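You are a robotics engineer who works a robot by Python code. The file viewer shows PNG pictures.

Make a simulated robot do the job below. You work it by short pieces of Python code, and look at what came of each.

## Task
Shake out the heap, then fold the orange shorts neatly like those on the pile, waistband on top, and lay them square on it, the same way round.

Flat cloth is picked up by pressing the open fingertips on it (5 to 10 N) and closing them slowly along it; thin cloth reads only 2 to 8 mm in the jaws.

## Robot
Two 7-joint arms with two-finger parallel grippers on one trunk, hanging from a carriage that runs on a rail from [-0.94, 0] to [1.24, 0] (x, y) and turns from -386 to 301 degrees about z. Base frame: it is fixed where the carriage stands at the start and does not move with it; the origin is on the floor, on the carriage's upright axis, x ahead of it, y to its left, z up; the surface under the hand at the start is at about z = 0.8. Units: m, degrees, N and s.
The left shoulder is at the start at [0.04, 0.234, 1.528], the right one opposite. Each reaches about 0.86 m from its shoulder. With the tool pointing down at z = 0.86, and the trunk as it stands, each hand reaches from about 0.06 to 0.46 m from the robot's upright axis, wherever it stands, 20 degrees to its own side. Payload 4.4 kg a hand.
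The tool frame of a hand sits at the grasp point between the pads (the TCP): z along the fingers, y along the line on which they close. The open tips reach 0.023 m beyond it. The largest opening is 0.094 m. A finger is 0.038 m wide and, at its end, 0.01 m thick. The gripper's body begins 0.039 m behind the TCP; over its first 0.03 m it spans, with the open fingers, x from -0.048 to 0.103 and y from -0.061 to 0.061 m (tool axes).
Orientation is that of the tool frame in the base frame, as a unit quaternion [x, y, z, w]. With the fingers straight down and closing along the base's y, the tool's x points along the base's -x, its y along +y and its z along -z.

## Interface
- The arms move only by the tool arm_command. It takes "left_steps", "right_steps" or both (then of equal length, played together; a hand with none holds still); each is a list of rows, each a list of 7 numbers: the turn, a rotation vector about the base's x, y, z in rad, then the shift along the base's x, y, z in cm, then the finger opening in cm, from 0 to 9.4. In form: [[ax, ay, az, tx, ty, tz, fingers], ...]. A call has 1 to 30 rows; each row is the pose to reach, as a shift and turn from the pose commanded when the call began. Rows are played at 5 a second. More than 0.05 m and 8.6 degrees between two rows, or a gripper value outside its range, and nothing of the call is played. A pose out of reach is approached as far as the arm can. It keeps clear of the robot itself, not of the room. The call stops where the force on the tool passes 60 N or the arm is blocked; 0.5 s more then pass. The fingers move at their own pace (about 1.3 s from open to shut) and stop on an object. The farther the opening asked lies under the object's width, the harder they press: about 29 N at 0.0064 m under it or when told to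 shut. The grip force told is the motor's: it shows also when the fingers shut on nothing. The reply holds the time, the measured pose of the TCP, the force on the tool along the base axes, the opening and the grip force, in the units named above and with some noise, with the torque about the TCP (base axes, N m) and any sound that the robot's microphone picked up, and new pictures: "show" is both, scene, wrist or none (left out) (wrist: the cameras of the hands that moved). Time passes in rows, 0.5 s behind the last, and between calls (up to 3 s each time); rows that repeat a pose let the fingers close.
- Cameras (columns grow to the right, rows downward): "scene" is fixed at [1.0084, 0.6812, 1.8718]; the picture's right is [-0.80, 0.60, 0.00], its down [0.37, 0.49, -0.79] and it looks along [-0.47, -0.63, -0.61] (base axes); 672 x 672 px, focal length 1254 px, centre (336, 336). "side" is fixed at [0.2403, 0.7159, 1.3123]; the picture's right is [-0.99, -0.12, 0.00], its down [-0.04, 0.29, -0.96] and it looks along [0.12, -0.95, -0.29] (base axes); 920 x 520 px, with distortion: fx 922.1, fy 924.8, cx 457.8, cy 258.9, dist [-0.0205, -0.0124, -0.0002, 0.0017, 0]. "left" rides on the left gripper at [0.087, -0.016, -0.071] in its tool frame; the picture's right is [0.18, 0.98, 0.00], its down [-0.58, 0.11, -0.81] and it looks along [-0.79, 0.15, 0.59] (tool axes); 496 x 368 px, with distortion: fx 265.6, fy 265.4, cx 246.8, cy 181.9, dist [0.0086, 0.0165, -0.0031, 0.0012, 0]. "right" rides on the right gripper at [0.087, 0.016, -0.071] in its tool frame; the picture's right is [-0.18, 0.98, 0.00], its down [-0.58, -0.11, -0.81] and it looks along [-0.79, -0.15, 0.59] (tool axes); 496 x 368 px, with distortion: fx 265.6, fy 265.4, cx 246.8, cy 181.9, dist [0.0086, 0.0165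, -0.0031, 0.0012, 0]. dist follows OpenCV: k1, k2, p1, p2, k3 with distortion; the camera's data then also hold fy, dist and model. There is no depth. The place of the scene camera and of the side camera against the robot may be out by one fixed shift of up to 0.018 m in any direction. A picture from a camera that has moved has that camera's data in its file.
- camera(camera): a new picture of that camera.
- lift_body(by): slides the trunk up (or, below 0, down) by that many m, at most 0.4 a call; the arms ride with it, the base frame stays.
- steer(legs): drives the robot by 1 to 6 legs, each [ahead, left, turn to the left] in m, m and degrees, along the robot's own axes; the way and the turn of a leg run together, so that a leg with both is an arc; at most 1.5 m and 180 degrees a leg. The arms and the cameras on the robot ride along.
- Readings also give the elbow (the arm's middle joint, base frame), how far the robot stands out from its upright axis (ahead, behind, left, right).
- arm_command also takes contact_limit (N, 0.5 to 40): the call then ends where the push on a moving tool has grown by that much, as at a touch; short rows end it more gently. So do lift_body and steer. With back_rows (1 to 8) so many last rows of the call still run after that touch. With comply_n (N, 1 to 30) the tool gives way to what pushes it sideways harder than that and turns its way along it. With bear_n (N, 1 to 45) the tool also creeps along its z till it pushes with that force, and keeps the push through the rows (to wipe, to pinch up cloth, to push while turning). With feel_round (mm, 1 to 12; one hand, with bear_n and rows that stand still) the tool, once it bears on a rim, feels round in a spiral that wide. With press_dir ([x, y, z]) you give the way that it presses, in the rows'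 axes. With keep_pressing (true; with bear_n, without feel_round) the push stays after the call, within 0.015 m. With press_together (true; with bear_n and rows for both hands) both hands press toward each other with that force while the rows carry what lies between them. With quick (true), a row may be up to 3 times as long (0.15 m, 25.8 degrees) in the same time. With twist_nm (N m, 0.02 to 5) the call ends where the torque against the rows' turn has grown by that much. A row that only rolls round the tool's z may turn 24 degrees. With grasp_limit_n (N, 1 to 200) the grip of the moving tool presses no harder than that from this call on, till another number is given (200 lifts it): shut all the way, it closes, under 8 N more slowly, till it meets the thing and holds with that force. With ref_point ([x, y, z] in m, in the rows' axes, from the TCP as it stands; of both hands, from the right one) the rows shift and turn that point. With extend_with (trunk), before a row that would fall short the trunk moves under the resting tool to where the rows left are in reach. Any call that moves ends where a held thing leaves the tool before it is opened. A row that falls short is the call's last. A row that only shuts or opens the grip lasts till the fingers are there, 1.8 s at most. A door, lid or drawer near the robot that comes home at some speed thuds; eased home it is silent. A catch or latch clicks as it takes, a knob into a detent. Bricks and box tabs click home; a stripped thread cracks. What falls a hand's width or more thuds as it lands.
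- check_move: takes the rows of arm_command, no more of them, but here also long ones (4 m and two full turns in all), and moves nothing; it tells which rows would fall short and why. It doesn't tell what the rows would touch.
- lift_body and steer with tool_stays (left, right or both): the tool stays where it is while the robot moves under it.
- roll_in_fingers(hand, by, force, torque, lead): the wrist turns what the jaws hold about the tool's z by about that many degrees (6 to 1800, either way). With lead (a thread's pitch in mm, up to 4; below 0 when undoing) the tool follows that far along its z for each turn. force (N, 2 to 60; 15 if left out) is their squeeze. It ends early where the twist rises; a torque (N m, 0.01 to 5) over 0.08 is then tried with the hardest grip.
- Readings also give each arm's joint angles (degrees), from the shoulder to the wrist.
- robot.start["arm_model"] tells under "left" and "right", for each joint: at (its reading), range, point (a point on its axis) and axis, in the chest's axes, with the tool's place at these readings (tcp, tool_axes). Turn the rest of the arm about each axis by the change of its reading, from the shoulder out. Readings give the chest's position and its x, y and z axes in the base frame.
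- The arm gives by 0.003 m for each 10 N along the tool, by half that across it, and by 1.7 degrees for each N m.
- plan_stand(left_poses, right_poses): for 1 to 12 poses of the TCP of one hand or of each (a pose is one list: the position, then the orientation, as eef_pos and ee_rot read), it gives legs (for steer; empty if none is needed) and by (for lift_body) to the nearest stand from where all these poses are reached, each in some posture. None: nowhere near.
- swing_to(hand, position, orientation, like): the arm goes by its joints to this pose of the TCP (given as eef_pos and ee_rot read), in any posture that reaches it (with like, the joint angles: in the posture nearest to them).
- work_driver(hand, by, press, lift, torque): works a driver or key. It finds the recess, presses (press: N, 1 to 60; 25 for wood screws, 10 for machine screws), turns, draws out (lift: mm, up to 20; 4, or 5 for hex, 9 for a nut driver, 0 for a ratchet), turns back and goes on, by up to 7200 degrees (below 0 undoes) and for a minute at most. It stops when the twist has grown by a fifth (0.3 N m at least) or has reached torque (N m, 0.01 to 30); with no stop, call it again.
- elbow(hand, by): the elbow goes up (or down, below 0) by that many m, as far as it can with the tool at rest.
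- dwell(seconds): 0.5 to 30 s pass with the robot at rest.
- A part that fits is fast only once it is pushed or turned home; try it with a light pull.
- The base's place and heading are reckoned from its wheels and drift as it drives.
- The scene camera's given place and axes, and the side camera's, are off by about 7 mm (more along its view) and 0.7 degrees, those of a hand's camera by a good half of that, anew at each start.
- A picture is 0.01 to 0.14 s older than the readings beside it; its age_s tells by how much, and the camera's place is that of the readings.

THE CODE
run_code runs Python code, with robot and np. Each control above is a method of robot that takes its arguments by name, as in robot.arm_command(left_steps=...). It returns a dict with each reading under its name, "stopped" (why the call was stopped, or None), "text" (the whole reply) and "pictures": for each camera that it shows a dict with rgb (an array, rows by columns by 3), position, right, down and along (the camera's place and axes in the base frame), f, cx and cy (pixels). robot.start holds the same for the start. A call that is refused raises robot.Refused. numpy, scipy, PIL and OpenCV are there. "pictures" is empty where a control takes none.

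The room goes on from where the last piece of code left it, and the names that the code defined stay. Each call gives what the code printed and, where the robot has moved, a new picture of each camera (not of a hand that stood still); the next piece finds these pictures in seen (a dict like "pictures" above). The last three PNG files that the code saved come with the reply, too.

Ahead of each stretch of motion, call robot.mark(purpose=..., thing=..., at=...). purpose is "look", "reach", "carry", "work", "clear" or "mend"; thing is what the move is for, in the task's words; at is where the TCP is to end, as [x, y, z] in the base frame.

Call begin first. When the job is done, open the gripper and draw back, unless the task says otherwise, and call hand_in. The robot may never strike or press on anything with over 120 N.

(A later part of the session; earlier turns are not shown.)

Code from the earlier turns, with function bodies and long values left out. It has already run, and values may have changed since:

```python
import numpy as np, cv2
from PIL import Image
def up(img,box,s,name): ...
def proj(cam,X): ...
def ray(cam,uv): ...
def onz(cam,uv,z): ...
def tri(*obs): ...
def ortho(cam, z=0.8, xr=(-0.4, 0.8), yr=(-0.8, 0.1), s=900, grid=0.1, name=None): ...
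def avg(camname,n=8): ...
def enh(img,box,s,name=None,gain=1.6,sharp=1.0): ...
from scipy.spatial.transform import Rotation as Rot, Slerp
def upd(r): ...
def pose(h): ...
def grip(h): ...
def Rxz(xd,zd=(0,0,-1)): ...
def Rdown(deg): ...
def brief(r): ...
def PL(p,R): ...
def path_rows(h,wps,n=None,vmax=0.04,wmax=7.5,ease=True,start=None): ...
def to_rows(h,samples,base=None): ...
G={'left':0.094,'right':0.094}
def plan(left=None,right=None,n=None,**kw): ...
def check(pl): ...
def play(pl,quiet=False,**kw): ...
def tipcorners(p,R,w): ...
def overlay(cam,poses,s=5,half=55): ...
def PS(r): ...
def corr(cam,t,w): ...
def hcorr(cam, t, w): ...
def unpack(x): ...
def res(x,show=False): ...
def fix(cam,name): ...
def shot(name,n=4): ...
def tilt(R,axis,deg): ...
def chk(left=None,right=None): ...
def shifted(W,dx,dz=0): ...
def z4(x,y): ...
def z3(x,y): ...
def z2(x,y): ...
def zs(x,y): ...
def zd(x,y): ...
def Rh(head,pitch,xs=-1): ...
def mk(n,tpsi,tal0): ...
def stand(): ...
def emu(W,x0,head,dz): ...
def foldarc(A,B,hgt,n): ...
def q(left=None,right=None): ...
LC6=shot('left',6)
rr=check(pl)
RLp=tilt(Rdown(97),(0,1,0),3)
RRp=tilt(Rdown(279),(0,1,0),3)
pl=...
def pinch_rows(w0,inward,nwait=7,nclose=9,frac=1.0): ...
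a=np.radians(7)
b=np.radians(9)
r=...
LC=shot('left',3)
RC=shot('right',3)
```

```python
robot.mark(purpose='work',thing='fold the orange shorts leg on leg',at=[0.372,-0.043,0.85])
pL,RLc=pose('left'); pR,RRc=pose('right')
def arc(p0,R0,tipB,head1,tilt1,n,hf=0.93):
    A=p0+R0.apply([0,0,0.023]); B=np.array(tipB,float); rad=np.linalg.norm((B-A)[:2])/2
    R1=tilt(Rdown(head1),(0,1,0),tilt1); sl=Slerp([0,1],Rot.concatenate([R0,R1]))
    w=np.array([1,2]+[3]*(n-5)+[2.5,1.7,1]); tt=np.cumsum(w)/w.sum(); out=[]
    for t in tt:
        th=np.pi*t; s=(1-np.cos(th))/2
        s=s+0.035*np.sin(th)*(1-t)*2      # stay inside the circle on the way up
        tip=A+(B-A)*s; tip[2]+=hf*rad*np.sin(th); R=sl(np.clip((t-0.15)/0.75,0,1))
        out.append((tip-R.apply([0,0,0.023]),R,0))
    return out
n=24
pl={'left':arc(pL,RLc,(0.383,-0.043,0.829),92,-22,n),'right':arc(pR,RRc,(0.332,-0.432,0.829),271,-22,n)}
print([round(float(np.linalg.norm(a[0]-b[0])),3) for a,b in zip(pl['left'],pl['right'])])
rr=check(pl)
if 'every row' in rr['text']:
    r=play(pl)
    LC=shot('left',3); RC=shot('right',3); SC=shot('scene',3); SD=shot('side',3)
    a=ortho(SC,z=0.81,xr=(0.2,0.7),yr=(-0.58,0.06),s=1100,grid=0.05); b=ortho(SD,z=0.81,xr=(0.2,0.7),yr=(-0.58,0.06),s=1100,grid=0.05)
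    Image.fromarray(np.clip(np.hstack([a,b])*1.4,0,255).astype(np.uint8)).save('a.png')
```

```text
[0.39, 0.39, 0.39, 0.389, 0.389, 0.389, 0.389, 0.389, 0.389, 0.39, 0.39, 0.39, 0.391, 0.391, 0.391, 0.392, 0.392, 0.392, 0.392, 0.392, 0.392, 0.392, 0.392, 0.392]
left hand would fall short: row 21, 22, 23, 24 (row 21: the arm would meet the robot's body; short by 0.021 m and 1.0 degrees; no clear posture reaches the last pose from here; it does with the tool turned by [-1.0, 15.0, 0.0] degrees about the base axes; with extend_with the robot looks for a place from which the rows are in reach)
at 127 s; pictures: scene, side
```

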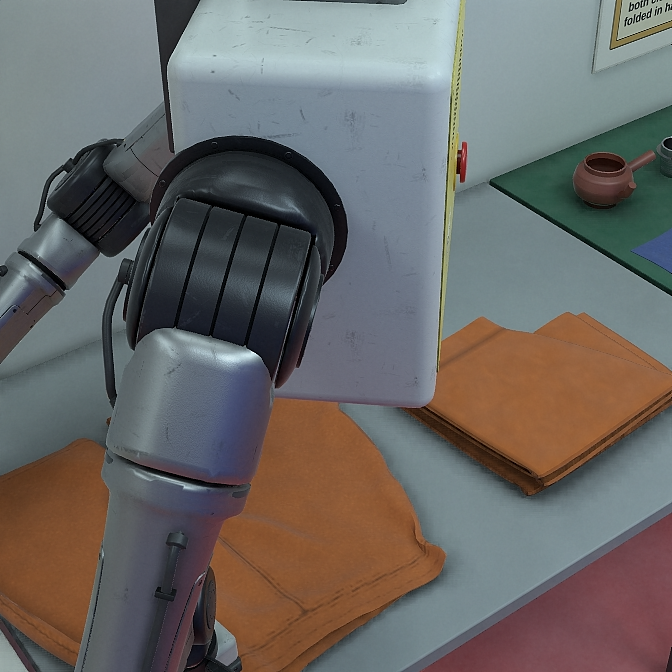

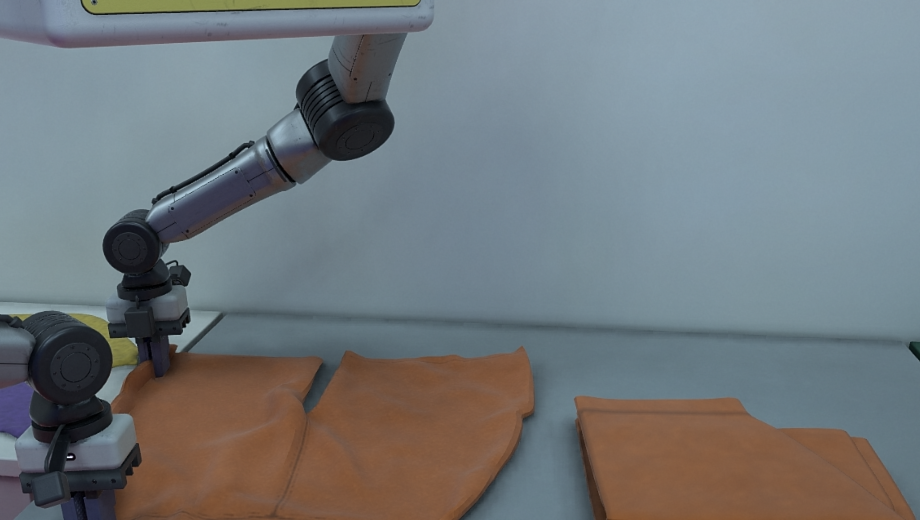

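```python
pl={'left':arc(pL,RLc,(0.383,-0.043,0.829),92,0,n),'right':arc(pR,RRc,(0.332,-0.432,0.829),271,-22,n)}
rr=check(pl)
def view(z=0.81,xr=(0.2,0.7),yr=(-0.58,0.06),s=1100,name='a.png'):
    global SC,SD
    SC=shot('scene',3); SD=shot('side',3)
    a=ortho(SC,z=z,xr=xr,yr=yr,s=s,grid=0.05); b=ortho(SD,z=z,xr=xr,yr=yr,s=s,grid=0.05)
    Image.fromarray(np.clip(np.hstack([a,b])*1.4,0,255).astype(np.uint8)).save(name)
def hands(name='b.png',gain=1.3):
    global LC,RC
    LC=shot('left',3); RC=shot('right',3)
    Image.fromarray(np.hstack([enh(LC['rgb'],(40,0,456,240),1.8,gain=gain),enh(RC['rgb'],(40,0,456,240),1.8,gain=gain)])).save(name)
if 'every row' in rr['text']:
    r=play(pl); view(); hands()
```

```text
every row is in reach
time: 132.0
left_eef_pos: [0.3824, -0.0422, 0.8503]
left_ee_rot: [0.695, 0.719, 0.005, -0.003]
left_force: [2.7, -1.5, 1.3]
left_moment: [0.17, 0.41, -0.03]
left_grip_width: 0.0078
left_grip_force: 26.5
left_joint angles: [-1.8, -4.1, -107.0, 83.3, -0.1, -88.2, 62.1]
left_elbow: [0.663, 0.117, 1.056]
right_eef_pos: [0.3214, -0.4316, 0.8471]
right_ee_rot: [0.702, -0.687, 0.134, -0.132]
right_force: [2.1, 0.9, 0.3]
right_moment: [0.15, 0.08, -0.03]
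right_grip_width: 0.0031
right_grip_force: 29.0
right_joint angles: [6.5, 76.1, -88.0, 98.1, -45.7, -10.2, 0.6]
right_elbow: [0.164, -0.468, 1.308]
left joints allow a turn about the tool's z of: [50.0, -140.0]
right joints allow a turn about the tool's z of: [360.0, -200.0]
trunk travel left (down, up): [-0.565, 0.205]
robot x, y, heading: [0.5285, 0.0028, -43.1]
stands out: [0.28, 0.18, 0.3, 0.66]
chest position: [0.5274, 0.0002, 1.4272]
chest axes: [[0.7293, -0.6842, -0.0001], [0.6842, 0.7293, 0.0001], [0.0, -0.0001, 1.0]]
at 132 s; pictures: scene, right, left, side, a.png, b.png
```

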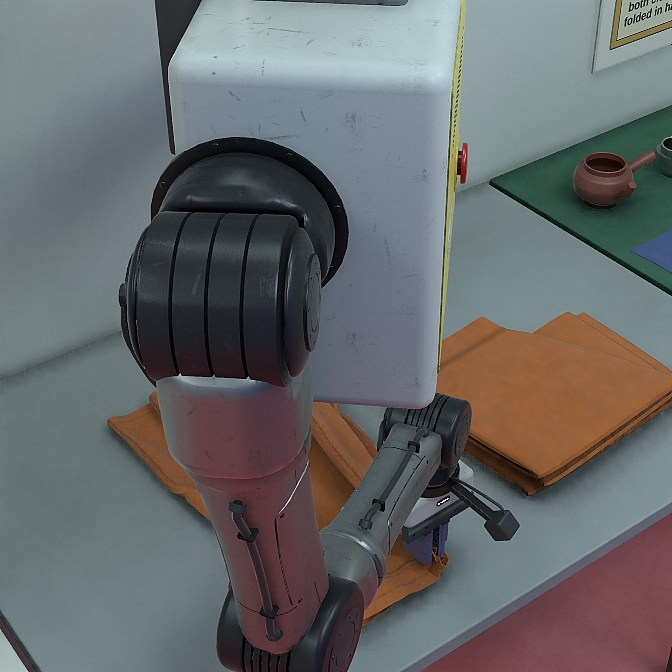

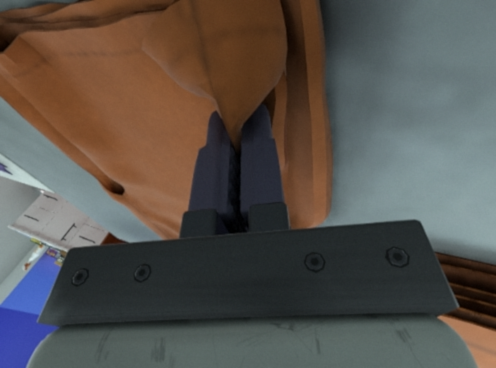

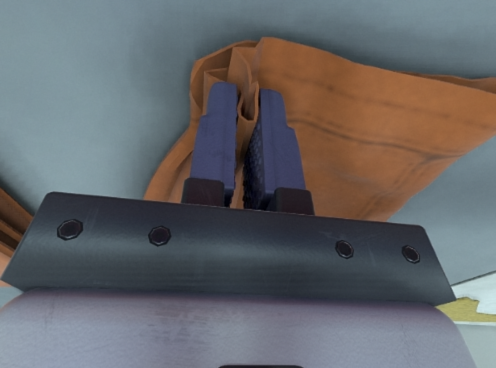

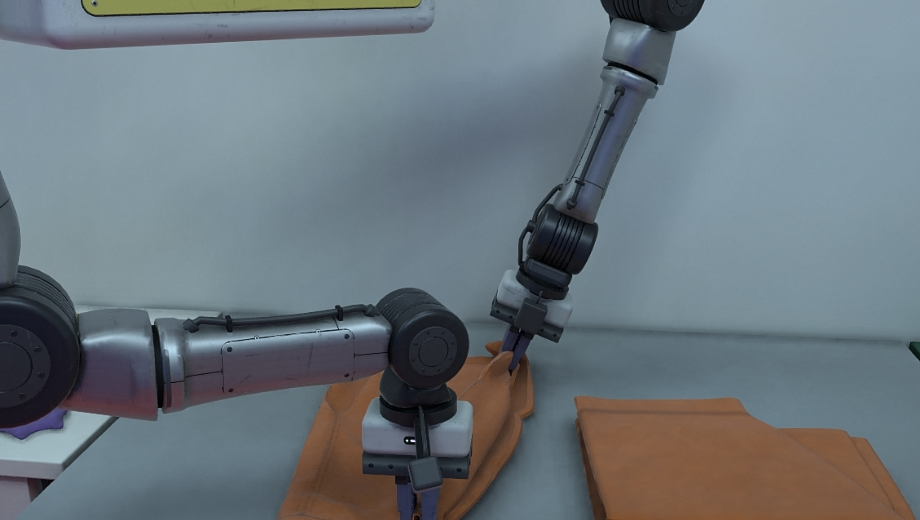

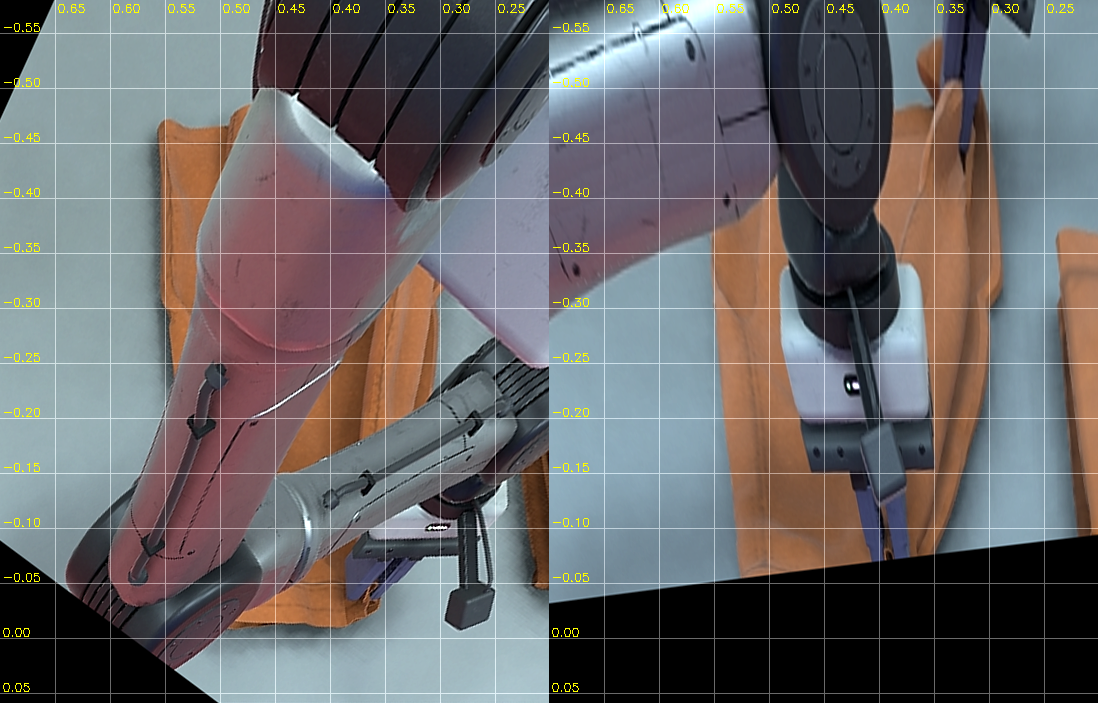

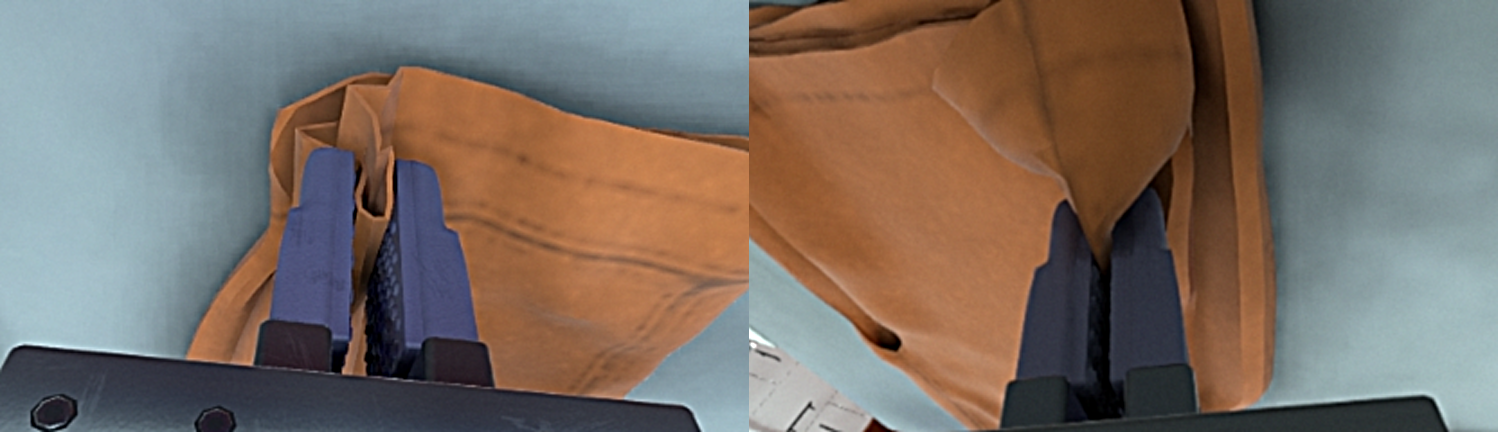

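```python
SC=shot('scene',8); SD=shot('side',8); RC=shot('right',8)
enh(SD['rgb'],(430,320,570,520),5,'a.png',gain=1.6)
enh(SC['rgb'],(290,380,480,620),4.5,'b.png',gain=1.6)
enh(RC['rgb'],(100,0,360,240),4.5,'c.png',gain=1.6);
```

```text
at 132 s; pictures: a.png, b.png, c.png
```

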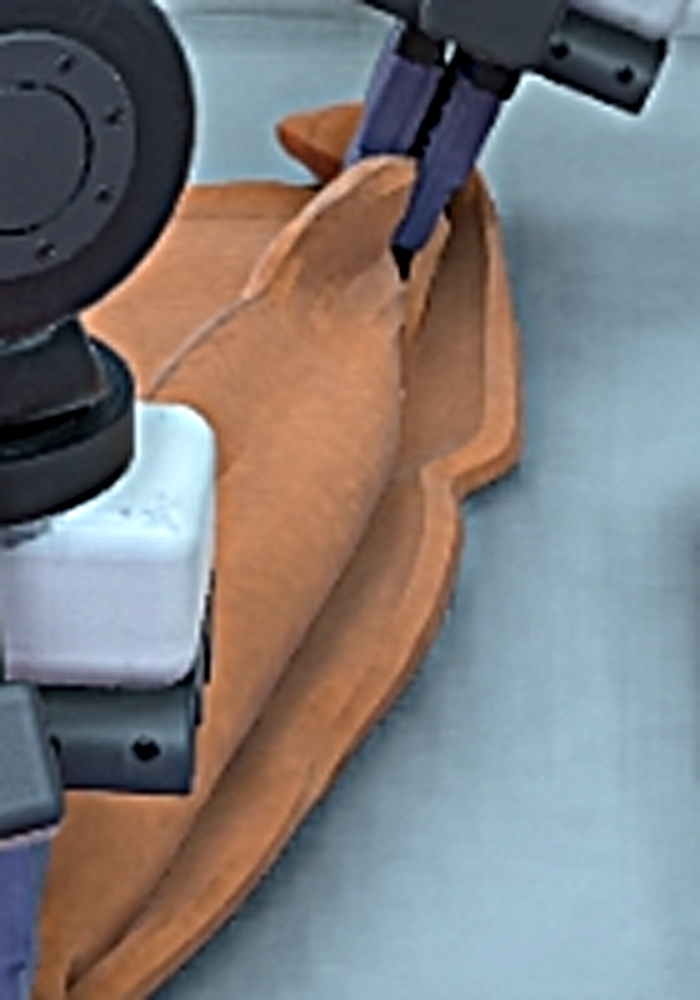

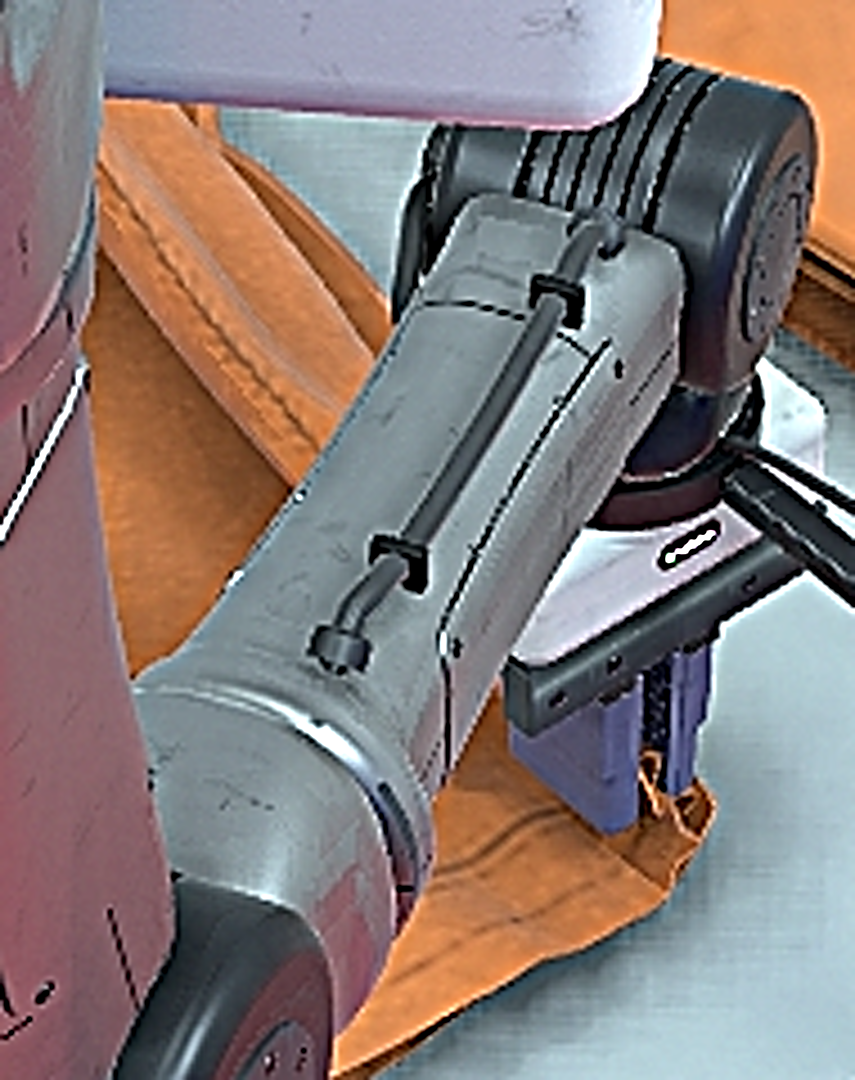

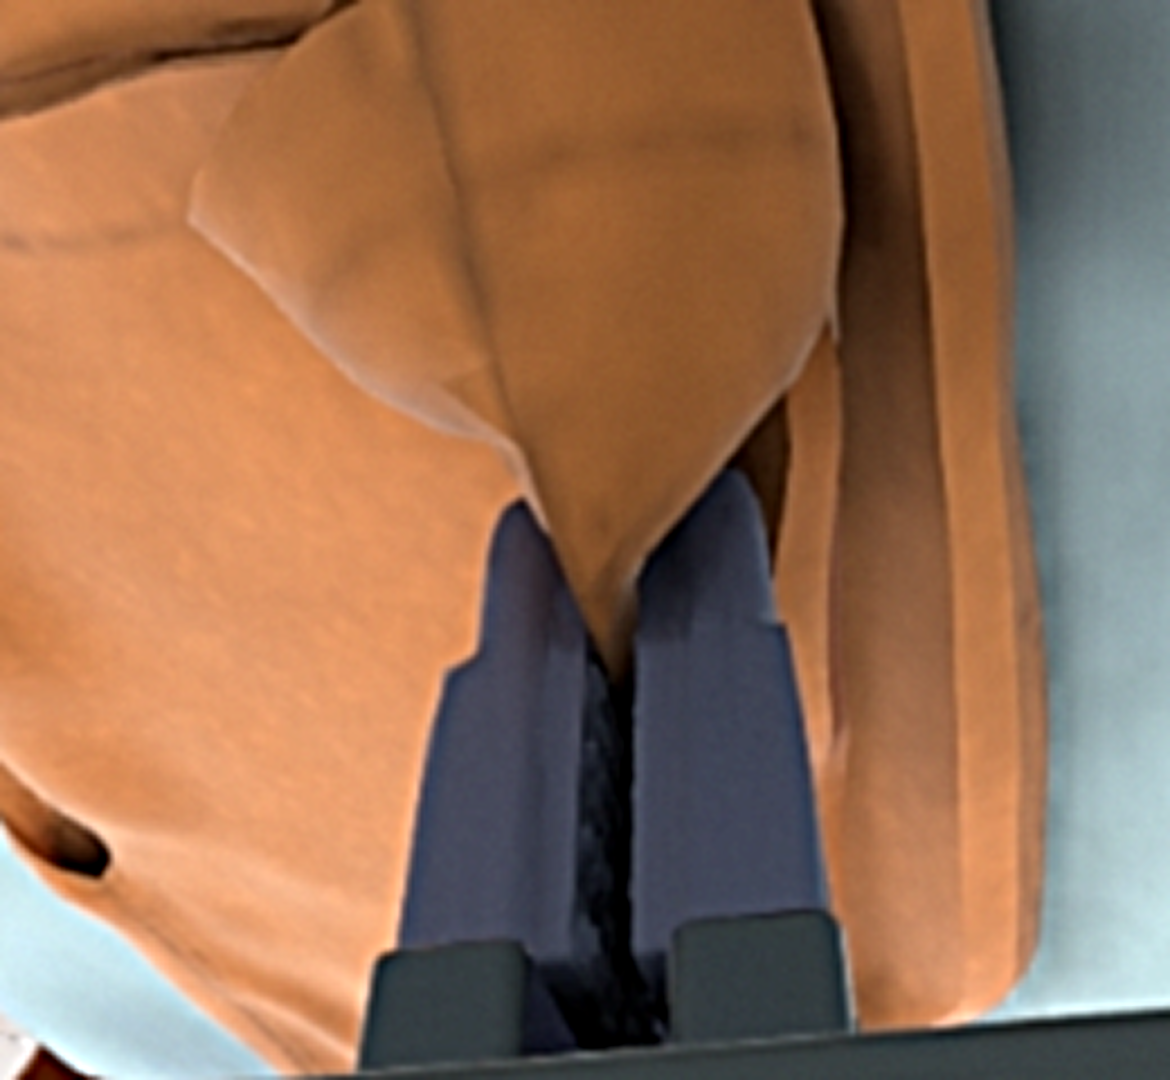

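```python
robot.mark(purpose='work',thing='fold the orange shorts leg on leg: turn the side edge outward',at=[0.312,-0.432,0.847])
pR,RRc=pose('right'); tip=pR+RRc.apply([0,0,0.023]); Rs=[]
for t in np.cumsum([1,2,2,2,2,2,1])/12:
    R=tilt(Rdown(271),(0,1,0),-22-38*t); tp=tip+np.array([0.0,0,0.009])*t
    Rs.append((tp-R.apply([0,0,0.023]),R,0))
pl={'right':Rs}; print(Rs[-1][0]); rr=check(pl)
if 'every row' in rr['text']:
    r=play(pl); SD=shot('side',4); enh(SD['rgb'],(430,300,640,520),5,'a.png',gain=1.5)
```

```text
[ 0.30997871 -0.43157213  0.84622723]
every row is in reach
time: 134.4
left_eef_pos: [0.3824, -0.0421, 0.8504]
left_ee_rot: [0.695, 0.719, 0.006, -0.003]
left_force: [2.1, -0.7, 0.5]
left_moment: [0.07, 0.41, -0.12]
left_grip_width: 0.0078
left_grip_force: 26.4
left_joint angles: [-1.8, -4.1, -107.0, 83.3, -0.1, -88.2, 62.1]
left_elbow: [0.663, 0.117, 1.057]
right_eef_pos: [0.3102, -0.4313, 0.8464]
right_ee_rot: [0.618, -0.607, 0.356, -0.35]
right_force: [0.9, -0.8, -1.7]
right_moment: [0.2, -0.03, 0.05]
right_grip_width: 0.0027
right_grip_force: 28.6
right_joint angles: [-7.4, 67.1, -79.8, 74.3, -134.7, -53.5, 84.7]
right_elbow: [0.156, -0.429, 1.254]
right joints allow a turn about the tool's z of: [90.0, -270.0]
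trunk travel left (down, up): [-0.565, 0.205]
robot x, y, heading: [0.5286, 0.0028, -43.1]
stands out: [0.28, 0.18, 0.3, 0.64]
chest position: [0.5274, 0.0002, 1.4276]
chest axes: [[0.7293, -0.6842, -0.0001], [0.6842, 0.7293, 0.0], [0.0001, 0.0, 1.0]]
at 135 s; pictures: scene, right, side, a.png
```

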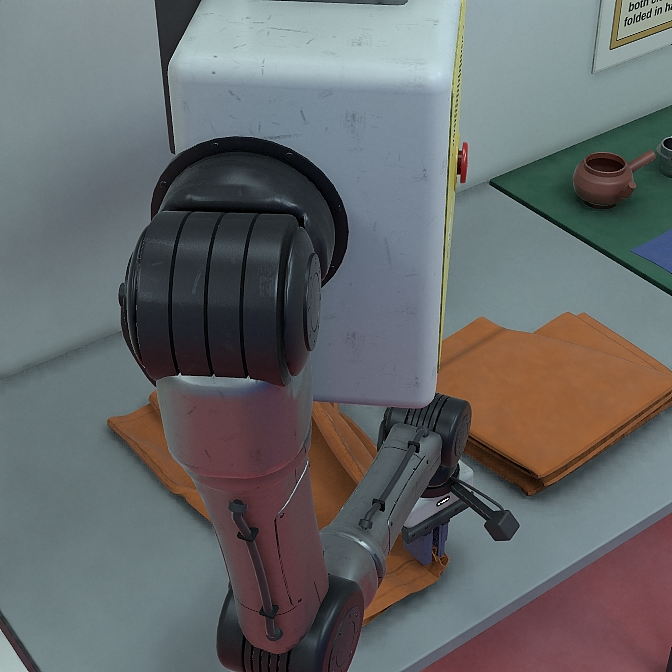

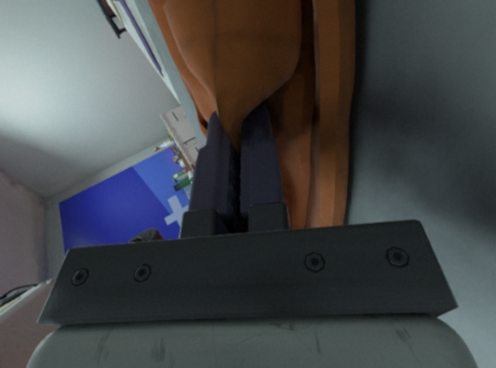

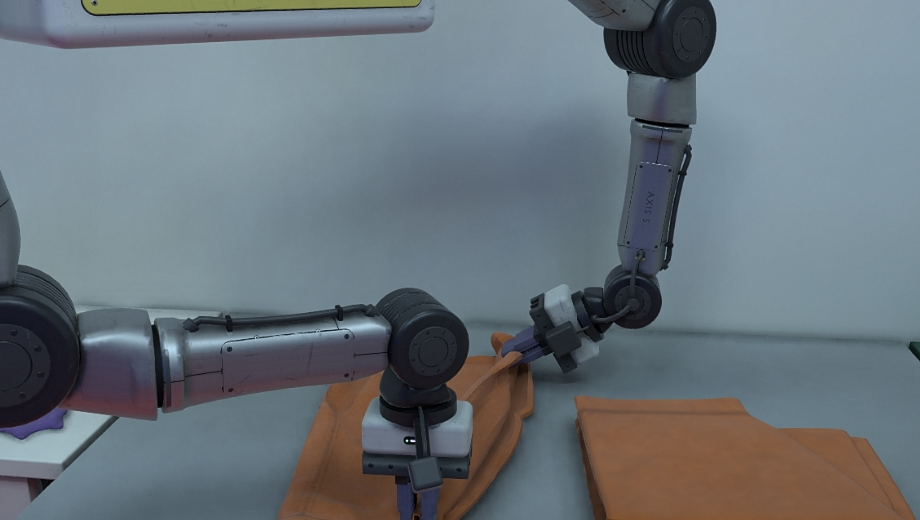

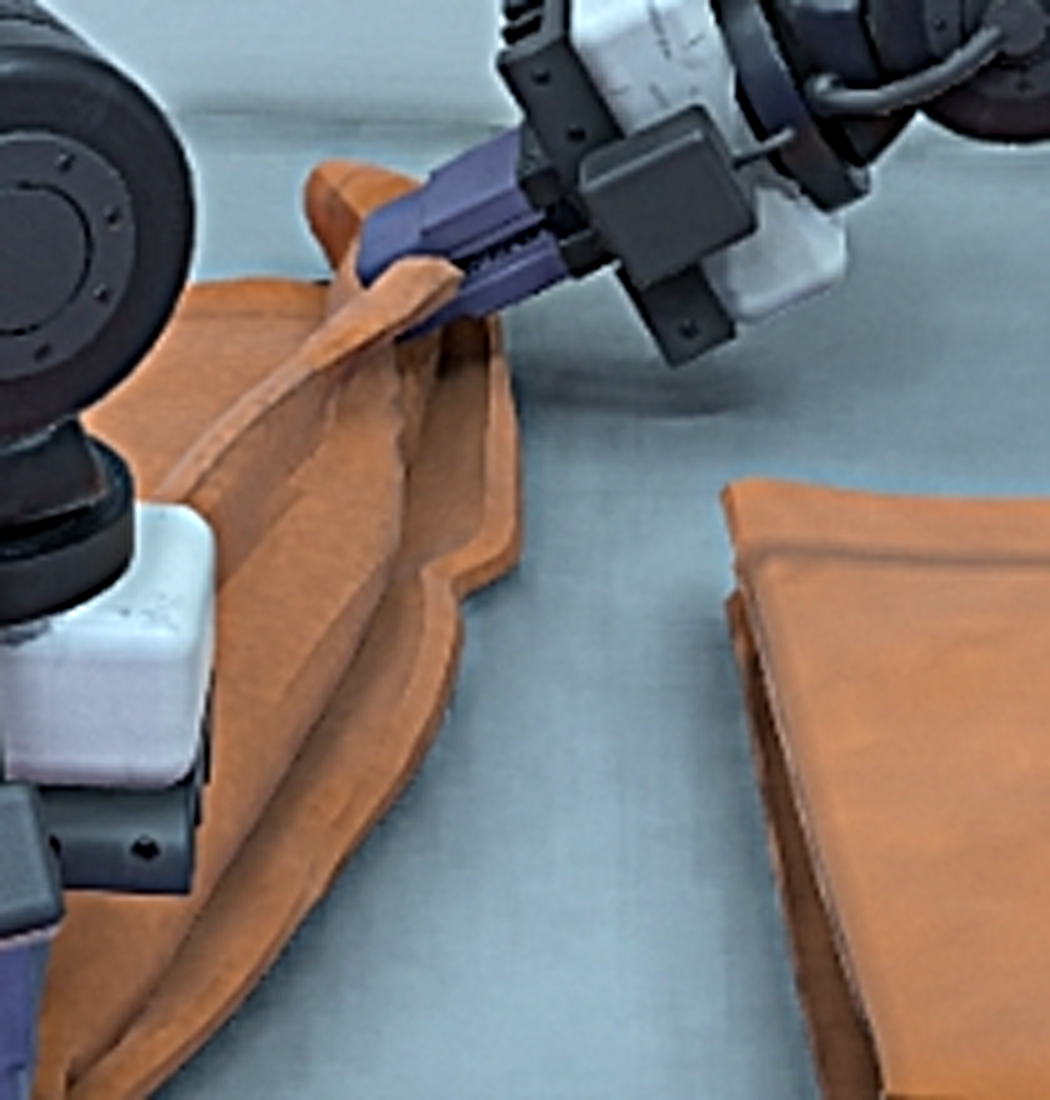

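```python
robot.mark(purpose='clear',thing='side seam of the orange shorts at the hem',at=[0.39,-0.29,0.90])
pR,RRc=pose('right'); zr=RRc.apply([0,0,1])
Rs=[(pR+[-0.006,0,-0.003],RRc,0.0),(pR+[-0.012,0,-0.004],RRc,0.02),(pR+[-0.012,0,-0.004],RRc,0.02),(pR+[-0.028,0,-0.003],RRc,0.02),(pR+[-0.05,0,0.004],RRc,0.02)]
wr=[((0.265,-0.425,0.895),tilt(Rdown(271),(0,1,0),-45),0.02),((0.33,-0.37,0.92),tilt(Rdown(271),(0,1,0),-20),0.03),((0.385,-0.29,0.905),Rdown(265),0.04)]
n=path_rows('right',wr,start=Rs[-1])
pl={'right':Rs+path_rows('right',wr,n=n,start=Rs[-1])}; rr=check(pl)
if 'every row' in rr['text']:
    r=play(pl); SD=shot('side',4); RC=shot('right',4); enh(SD['rgb'],(380,300,590,520),5,'a.png',gain=1.5); enh(RC['rgb'],(90,0,400,230),4,'b.png',gain=1.4)
```

```text
every row is in reach
time: 138.4
left_eef_pos: [0.3819, -0.0419, 0.8504]
left_ee_rot: [0.695, 0.719, 0.006, 0.001]
left_force: [2.3, -0.4, 0.3]
left_moment: [0.17, 0.27, -0.06]
left_grip_width: 0.0078
left_grip_force: 26.7
left_joint angles: [-1.9, -4.2, -107.2, 83.1, -0.5, -88.3, 62.3]
left_elbow: [0.662, 0.117, 1.057]
right_eef_pos: [0.3856, -0.2902, 0.9047]
right_ee_rot: [-0.674, 0.738, -0.001, 0.001]
right_force: [0.0, -1.4, -0.2]
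right_moment: [0.21, -0.06, -0.14]
right_grip_width: 0.0398
right_grip_force: 0.0
right_joint angles: [3.9, 68.0, -84.4, 126.7, 10.5, -59.3, -45.5]
right_elbow: [0.177, -0.453, 1.259]
right joints allow a turn about the tool's z of: [320.0, -160.0]
trunk travel left (down, up): [-0.565, 0.205]
robot x, y, heading: [0.5285, 0.0028, -43.1]
stands out: [0.28, 0.18, 0.3, 0.64]
chest position: [0.5274, 0.0002, 1.4276]
chest axes: [[0.7293, -0.6842, 0.0], [0.6842, 0.7293, -0.0001], [0.0001, 0.0, 1.0]]
at 138 s; pictures: scene, right, side, a.png, b.png
```

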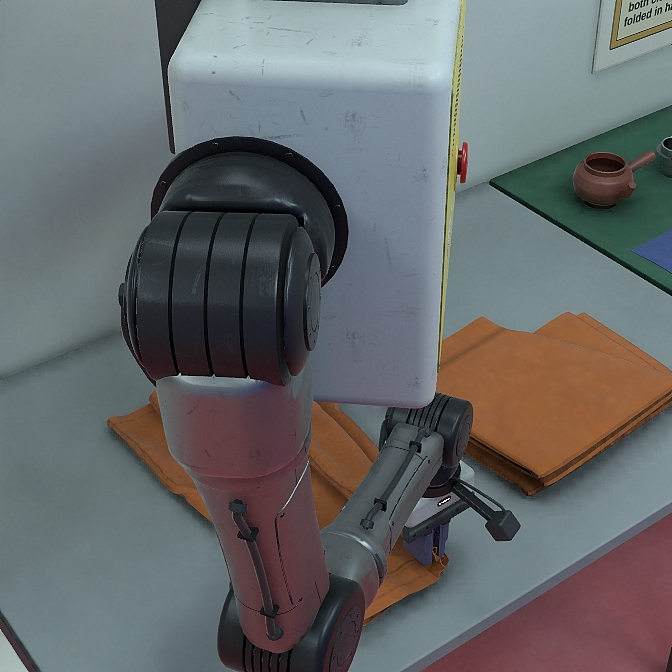

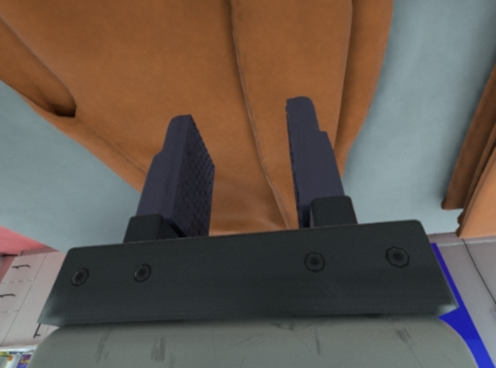

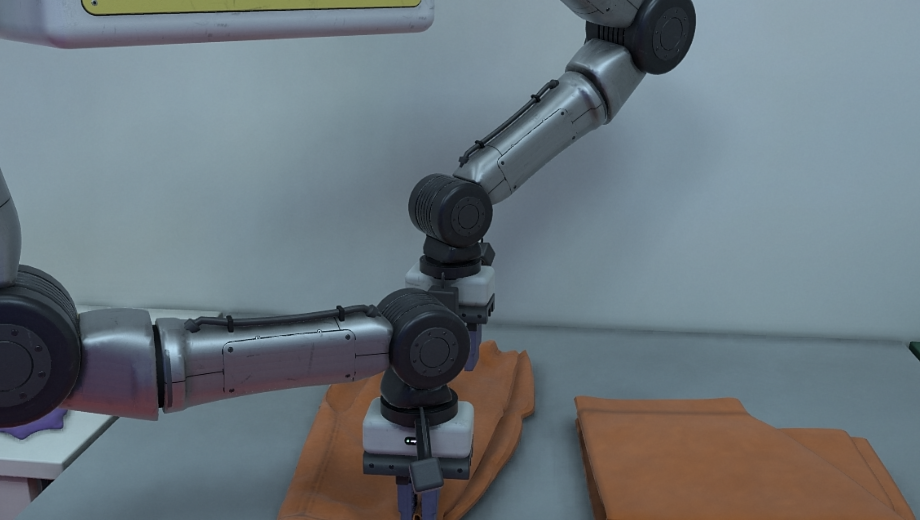

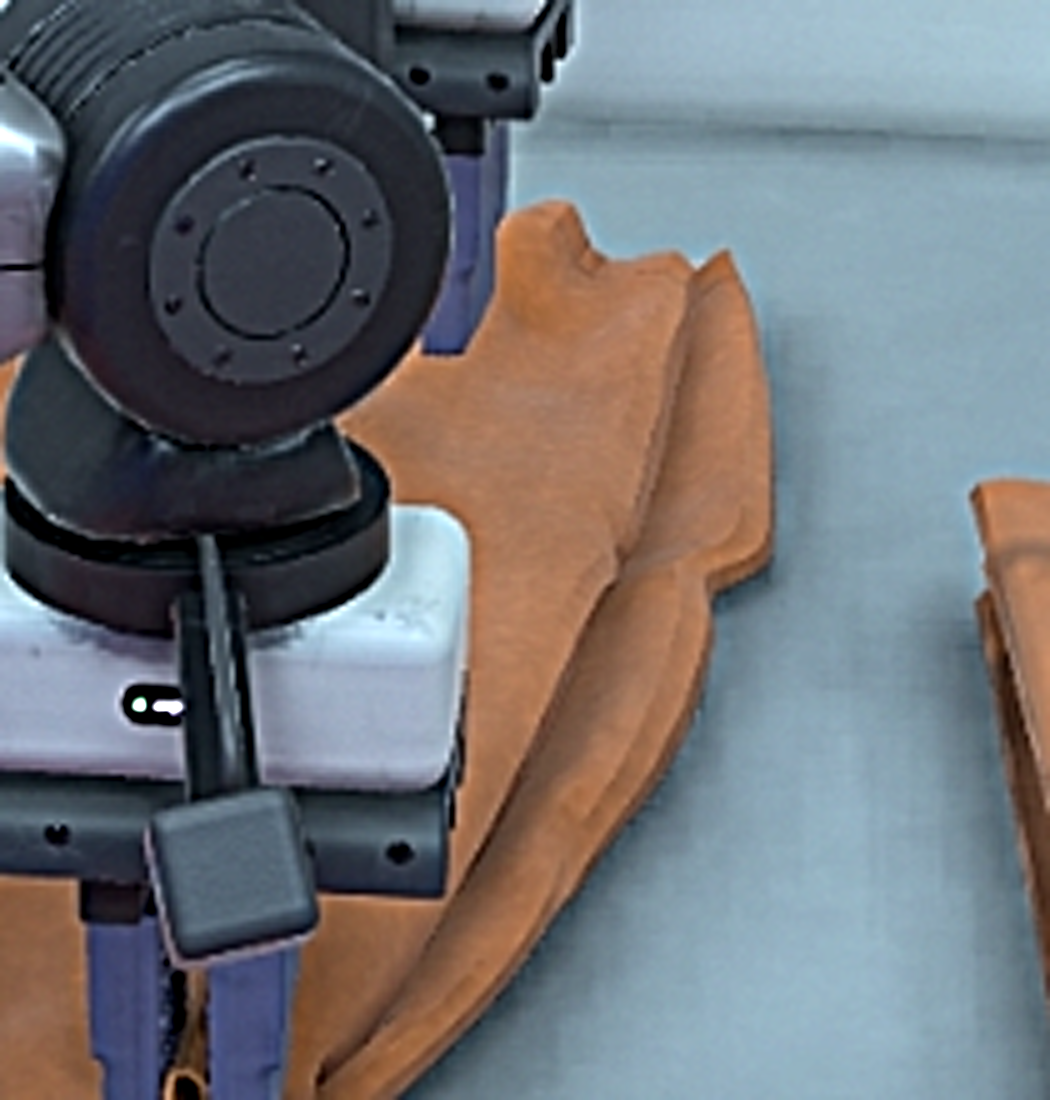

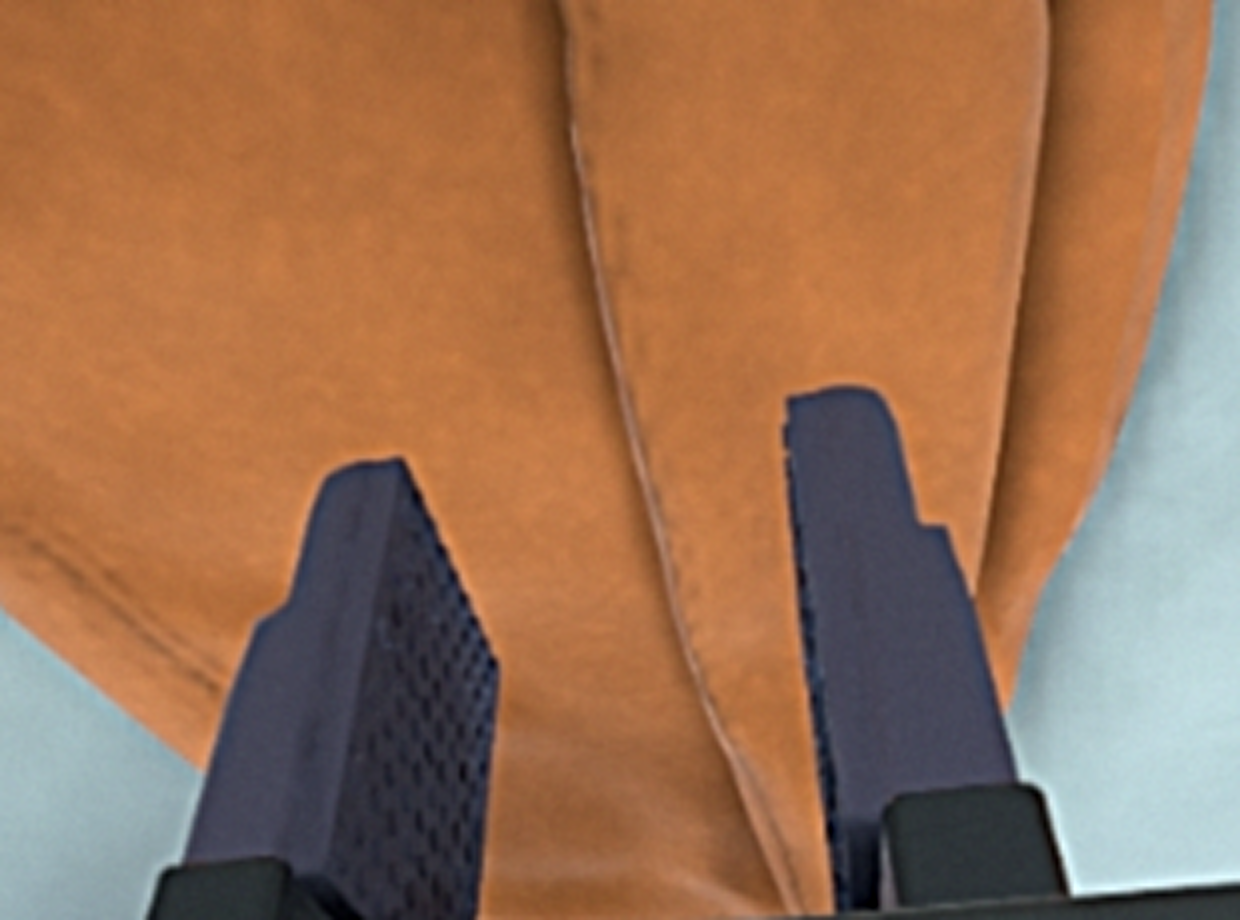

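```python
RC=shot('right',8); SC=shot('scene',8); SD=shot('side',6)
a=ortho(RC,z=0.82,xr=(0.25,0.6),yr=(-0.38,-0.03),s=1800,grid=0.05); b=ortho(SC,z=0.82,xr=(0.25,0.6),yr=(-0.38,-0.03),s=1800,grid=0.05)
Image.fromarray(np.clip(np.hstack([a,b])*1.4,0,255).astype(np.uint8)).save('a.png')
enh(SC['rgb'],(295,395,400,520),8,'b.png',gain=1.6)
for z in (0.812,0.82,0.83):
    print(z,[onz(RC,uv,z).round(3)[:2] for uv in [(231,5),(238,70),(255,130),(275,190)]],[onz(RC,uv,z).round(3)[:2] for uv in [(352,5),(345,70),(336,140)]])
    print('  scene',[onz(SC,uv,z).round(3)[:2] for uv in [(311,460),(330,481),(349,498)]])
```

```text
0.812 [array([ 0.385, -0.32 ]), array([ 0.393, -0.284]), array([ 0.395, -0.231]), array([ 0.396, -0.142])] [array([ 0.323, -0.302]), array([ 0.326, -0.265]), array([ 0.332, -0.201])]
  scene [array([ 0.388, -0.25 ]), array([ 0.391, -0.206]), array([ 0.39, -0.17])]
0.82 [array([ 0.384, -0.323]), array([ 0.391, -0.289]), array([ 0.393, -0.238]), array([ 0.394, -0.154])] [array([ 0.325, -0.306]), array([ 0.327, -0.27 ]), array([ 0.333, -0.21 ])]
  scene [array([ 0.393, -0.243]), array([ 0.396, -0.2  ]), array([ 0.395, -0.163])]
0.83 [array([ 0.382, -0.327]), array([ 0.389, -0.294]), array([ 0.391, -0.247]), array([ 0.392, -0.168])] [array([ 0.327, -0.31 ]), array([ 0.33 , -0.277]), array([ 0.335, -0.221])]
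  scene [array([ 0.399, -0.234]), array([ 0.402, -0.191]), array([ 0.401, -0.155])]
at 138 s; pictures: a.png, b.png
```

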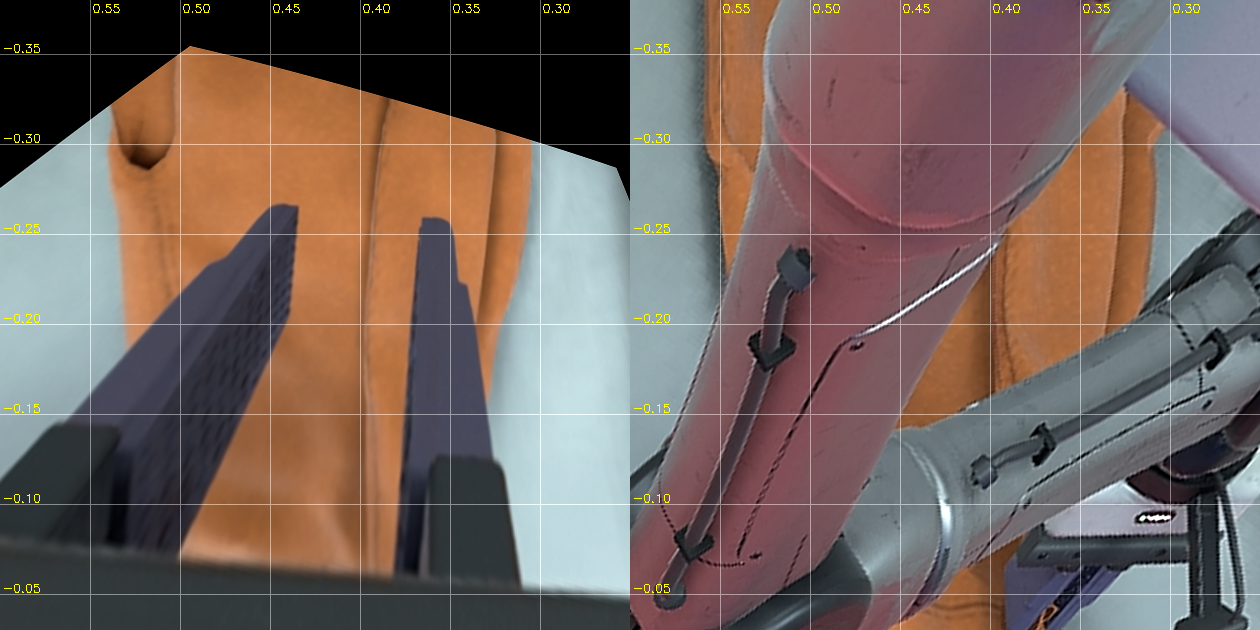

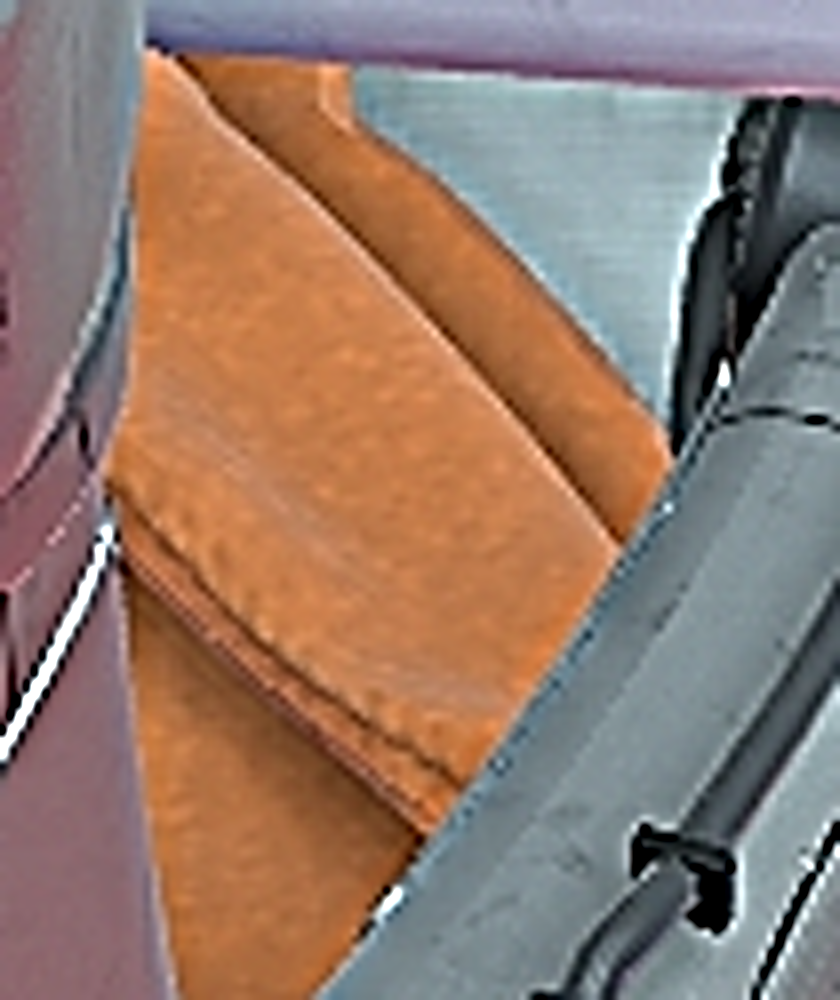

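```python
robot.mark(purpose='mend',thing='side strip of the orange shorts that fell back on top',at=[0.366,-0.325,0.835])
Rf=Rdown(260)
pl=plan(right=[((0.381,-0.322,0.865),Rf,0.04),((0.380,-0.325,0.835),Rf,0.04)],vmax=0.018)
r=play(pl,quiet=True); print(r['stopped'],r['right_eef_pos'],r['right_force'])
RC=shot('right',4); enh(RC['rgb'],(90,0,400,230),4,'b.png',gain=1.4);
```

```text
None [0.3803, -0.3254, 0.8353] [1.3, 0.8, 1.1]
at 140 s; pictures: scene, right, side, b.png
```

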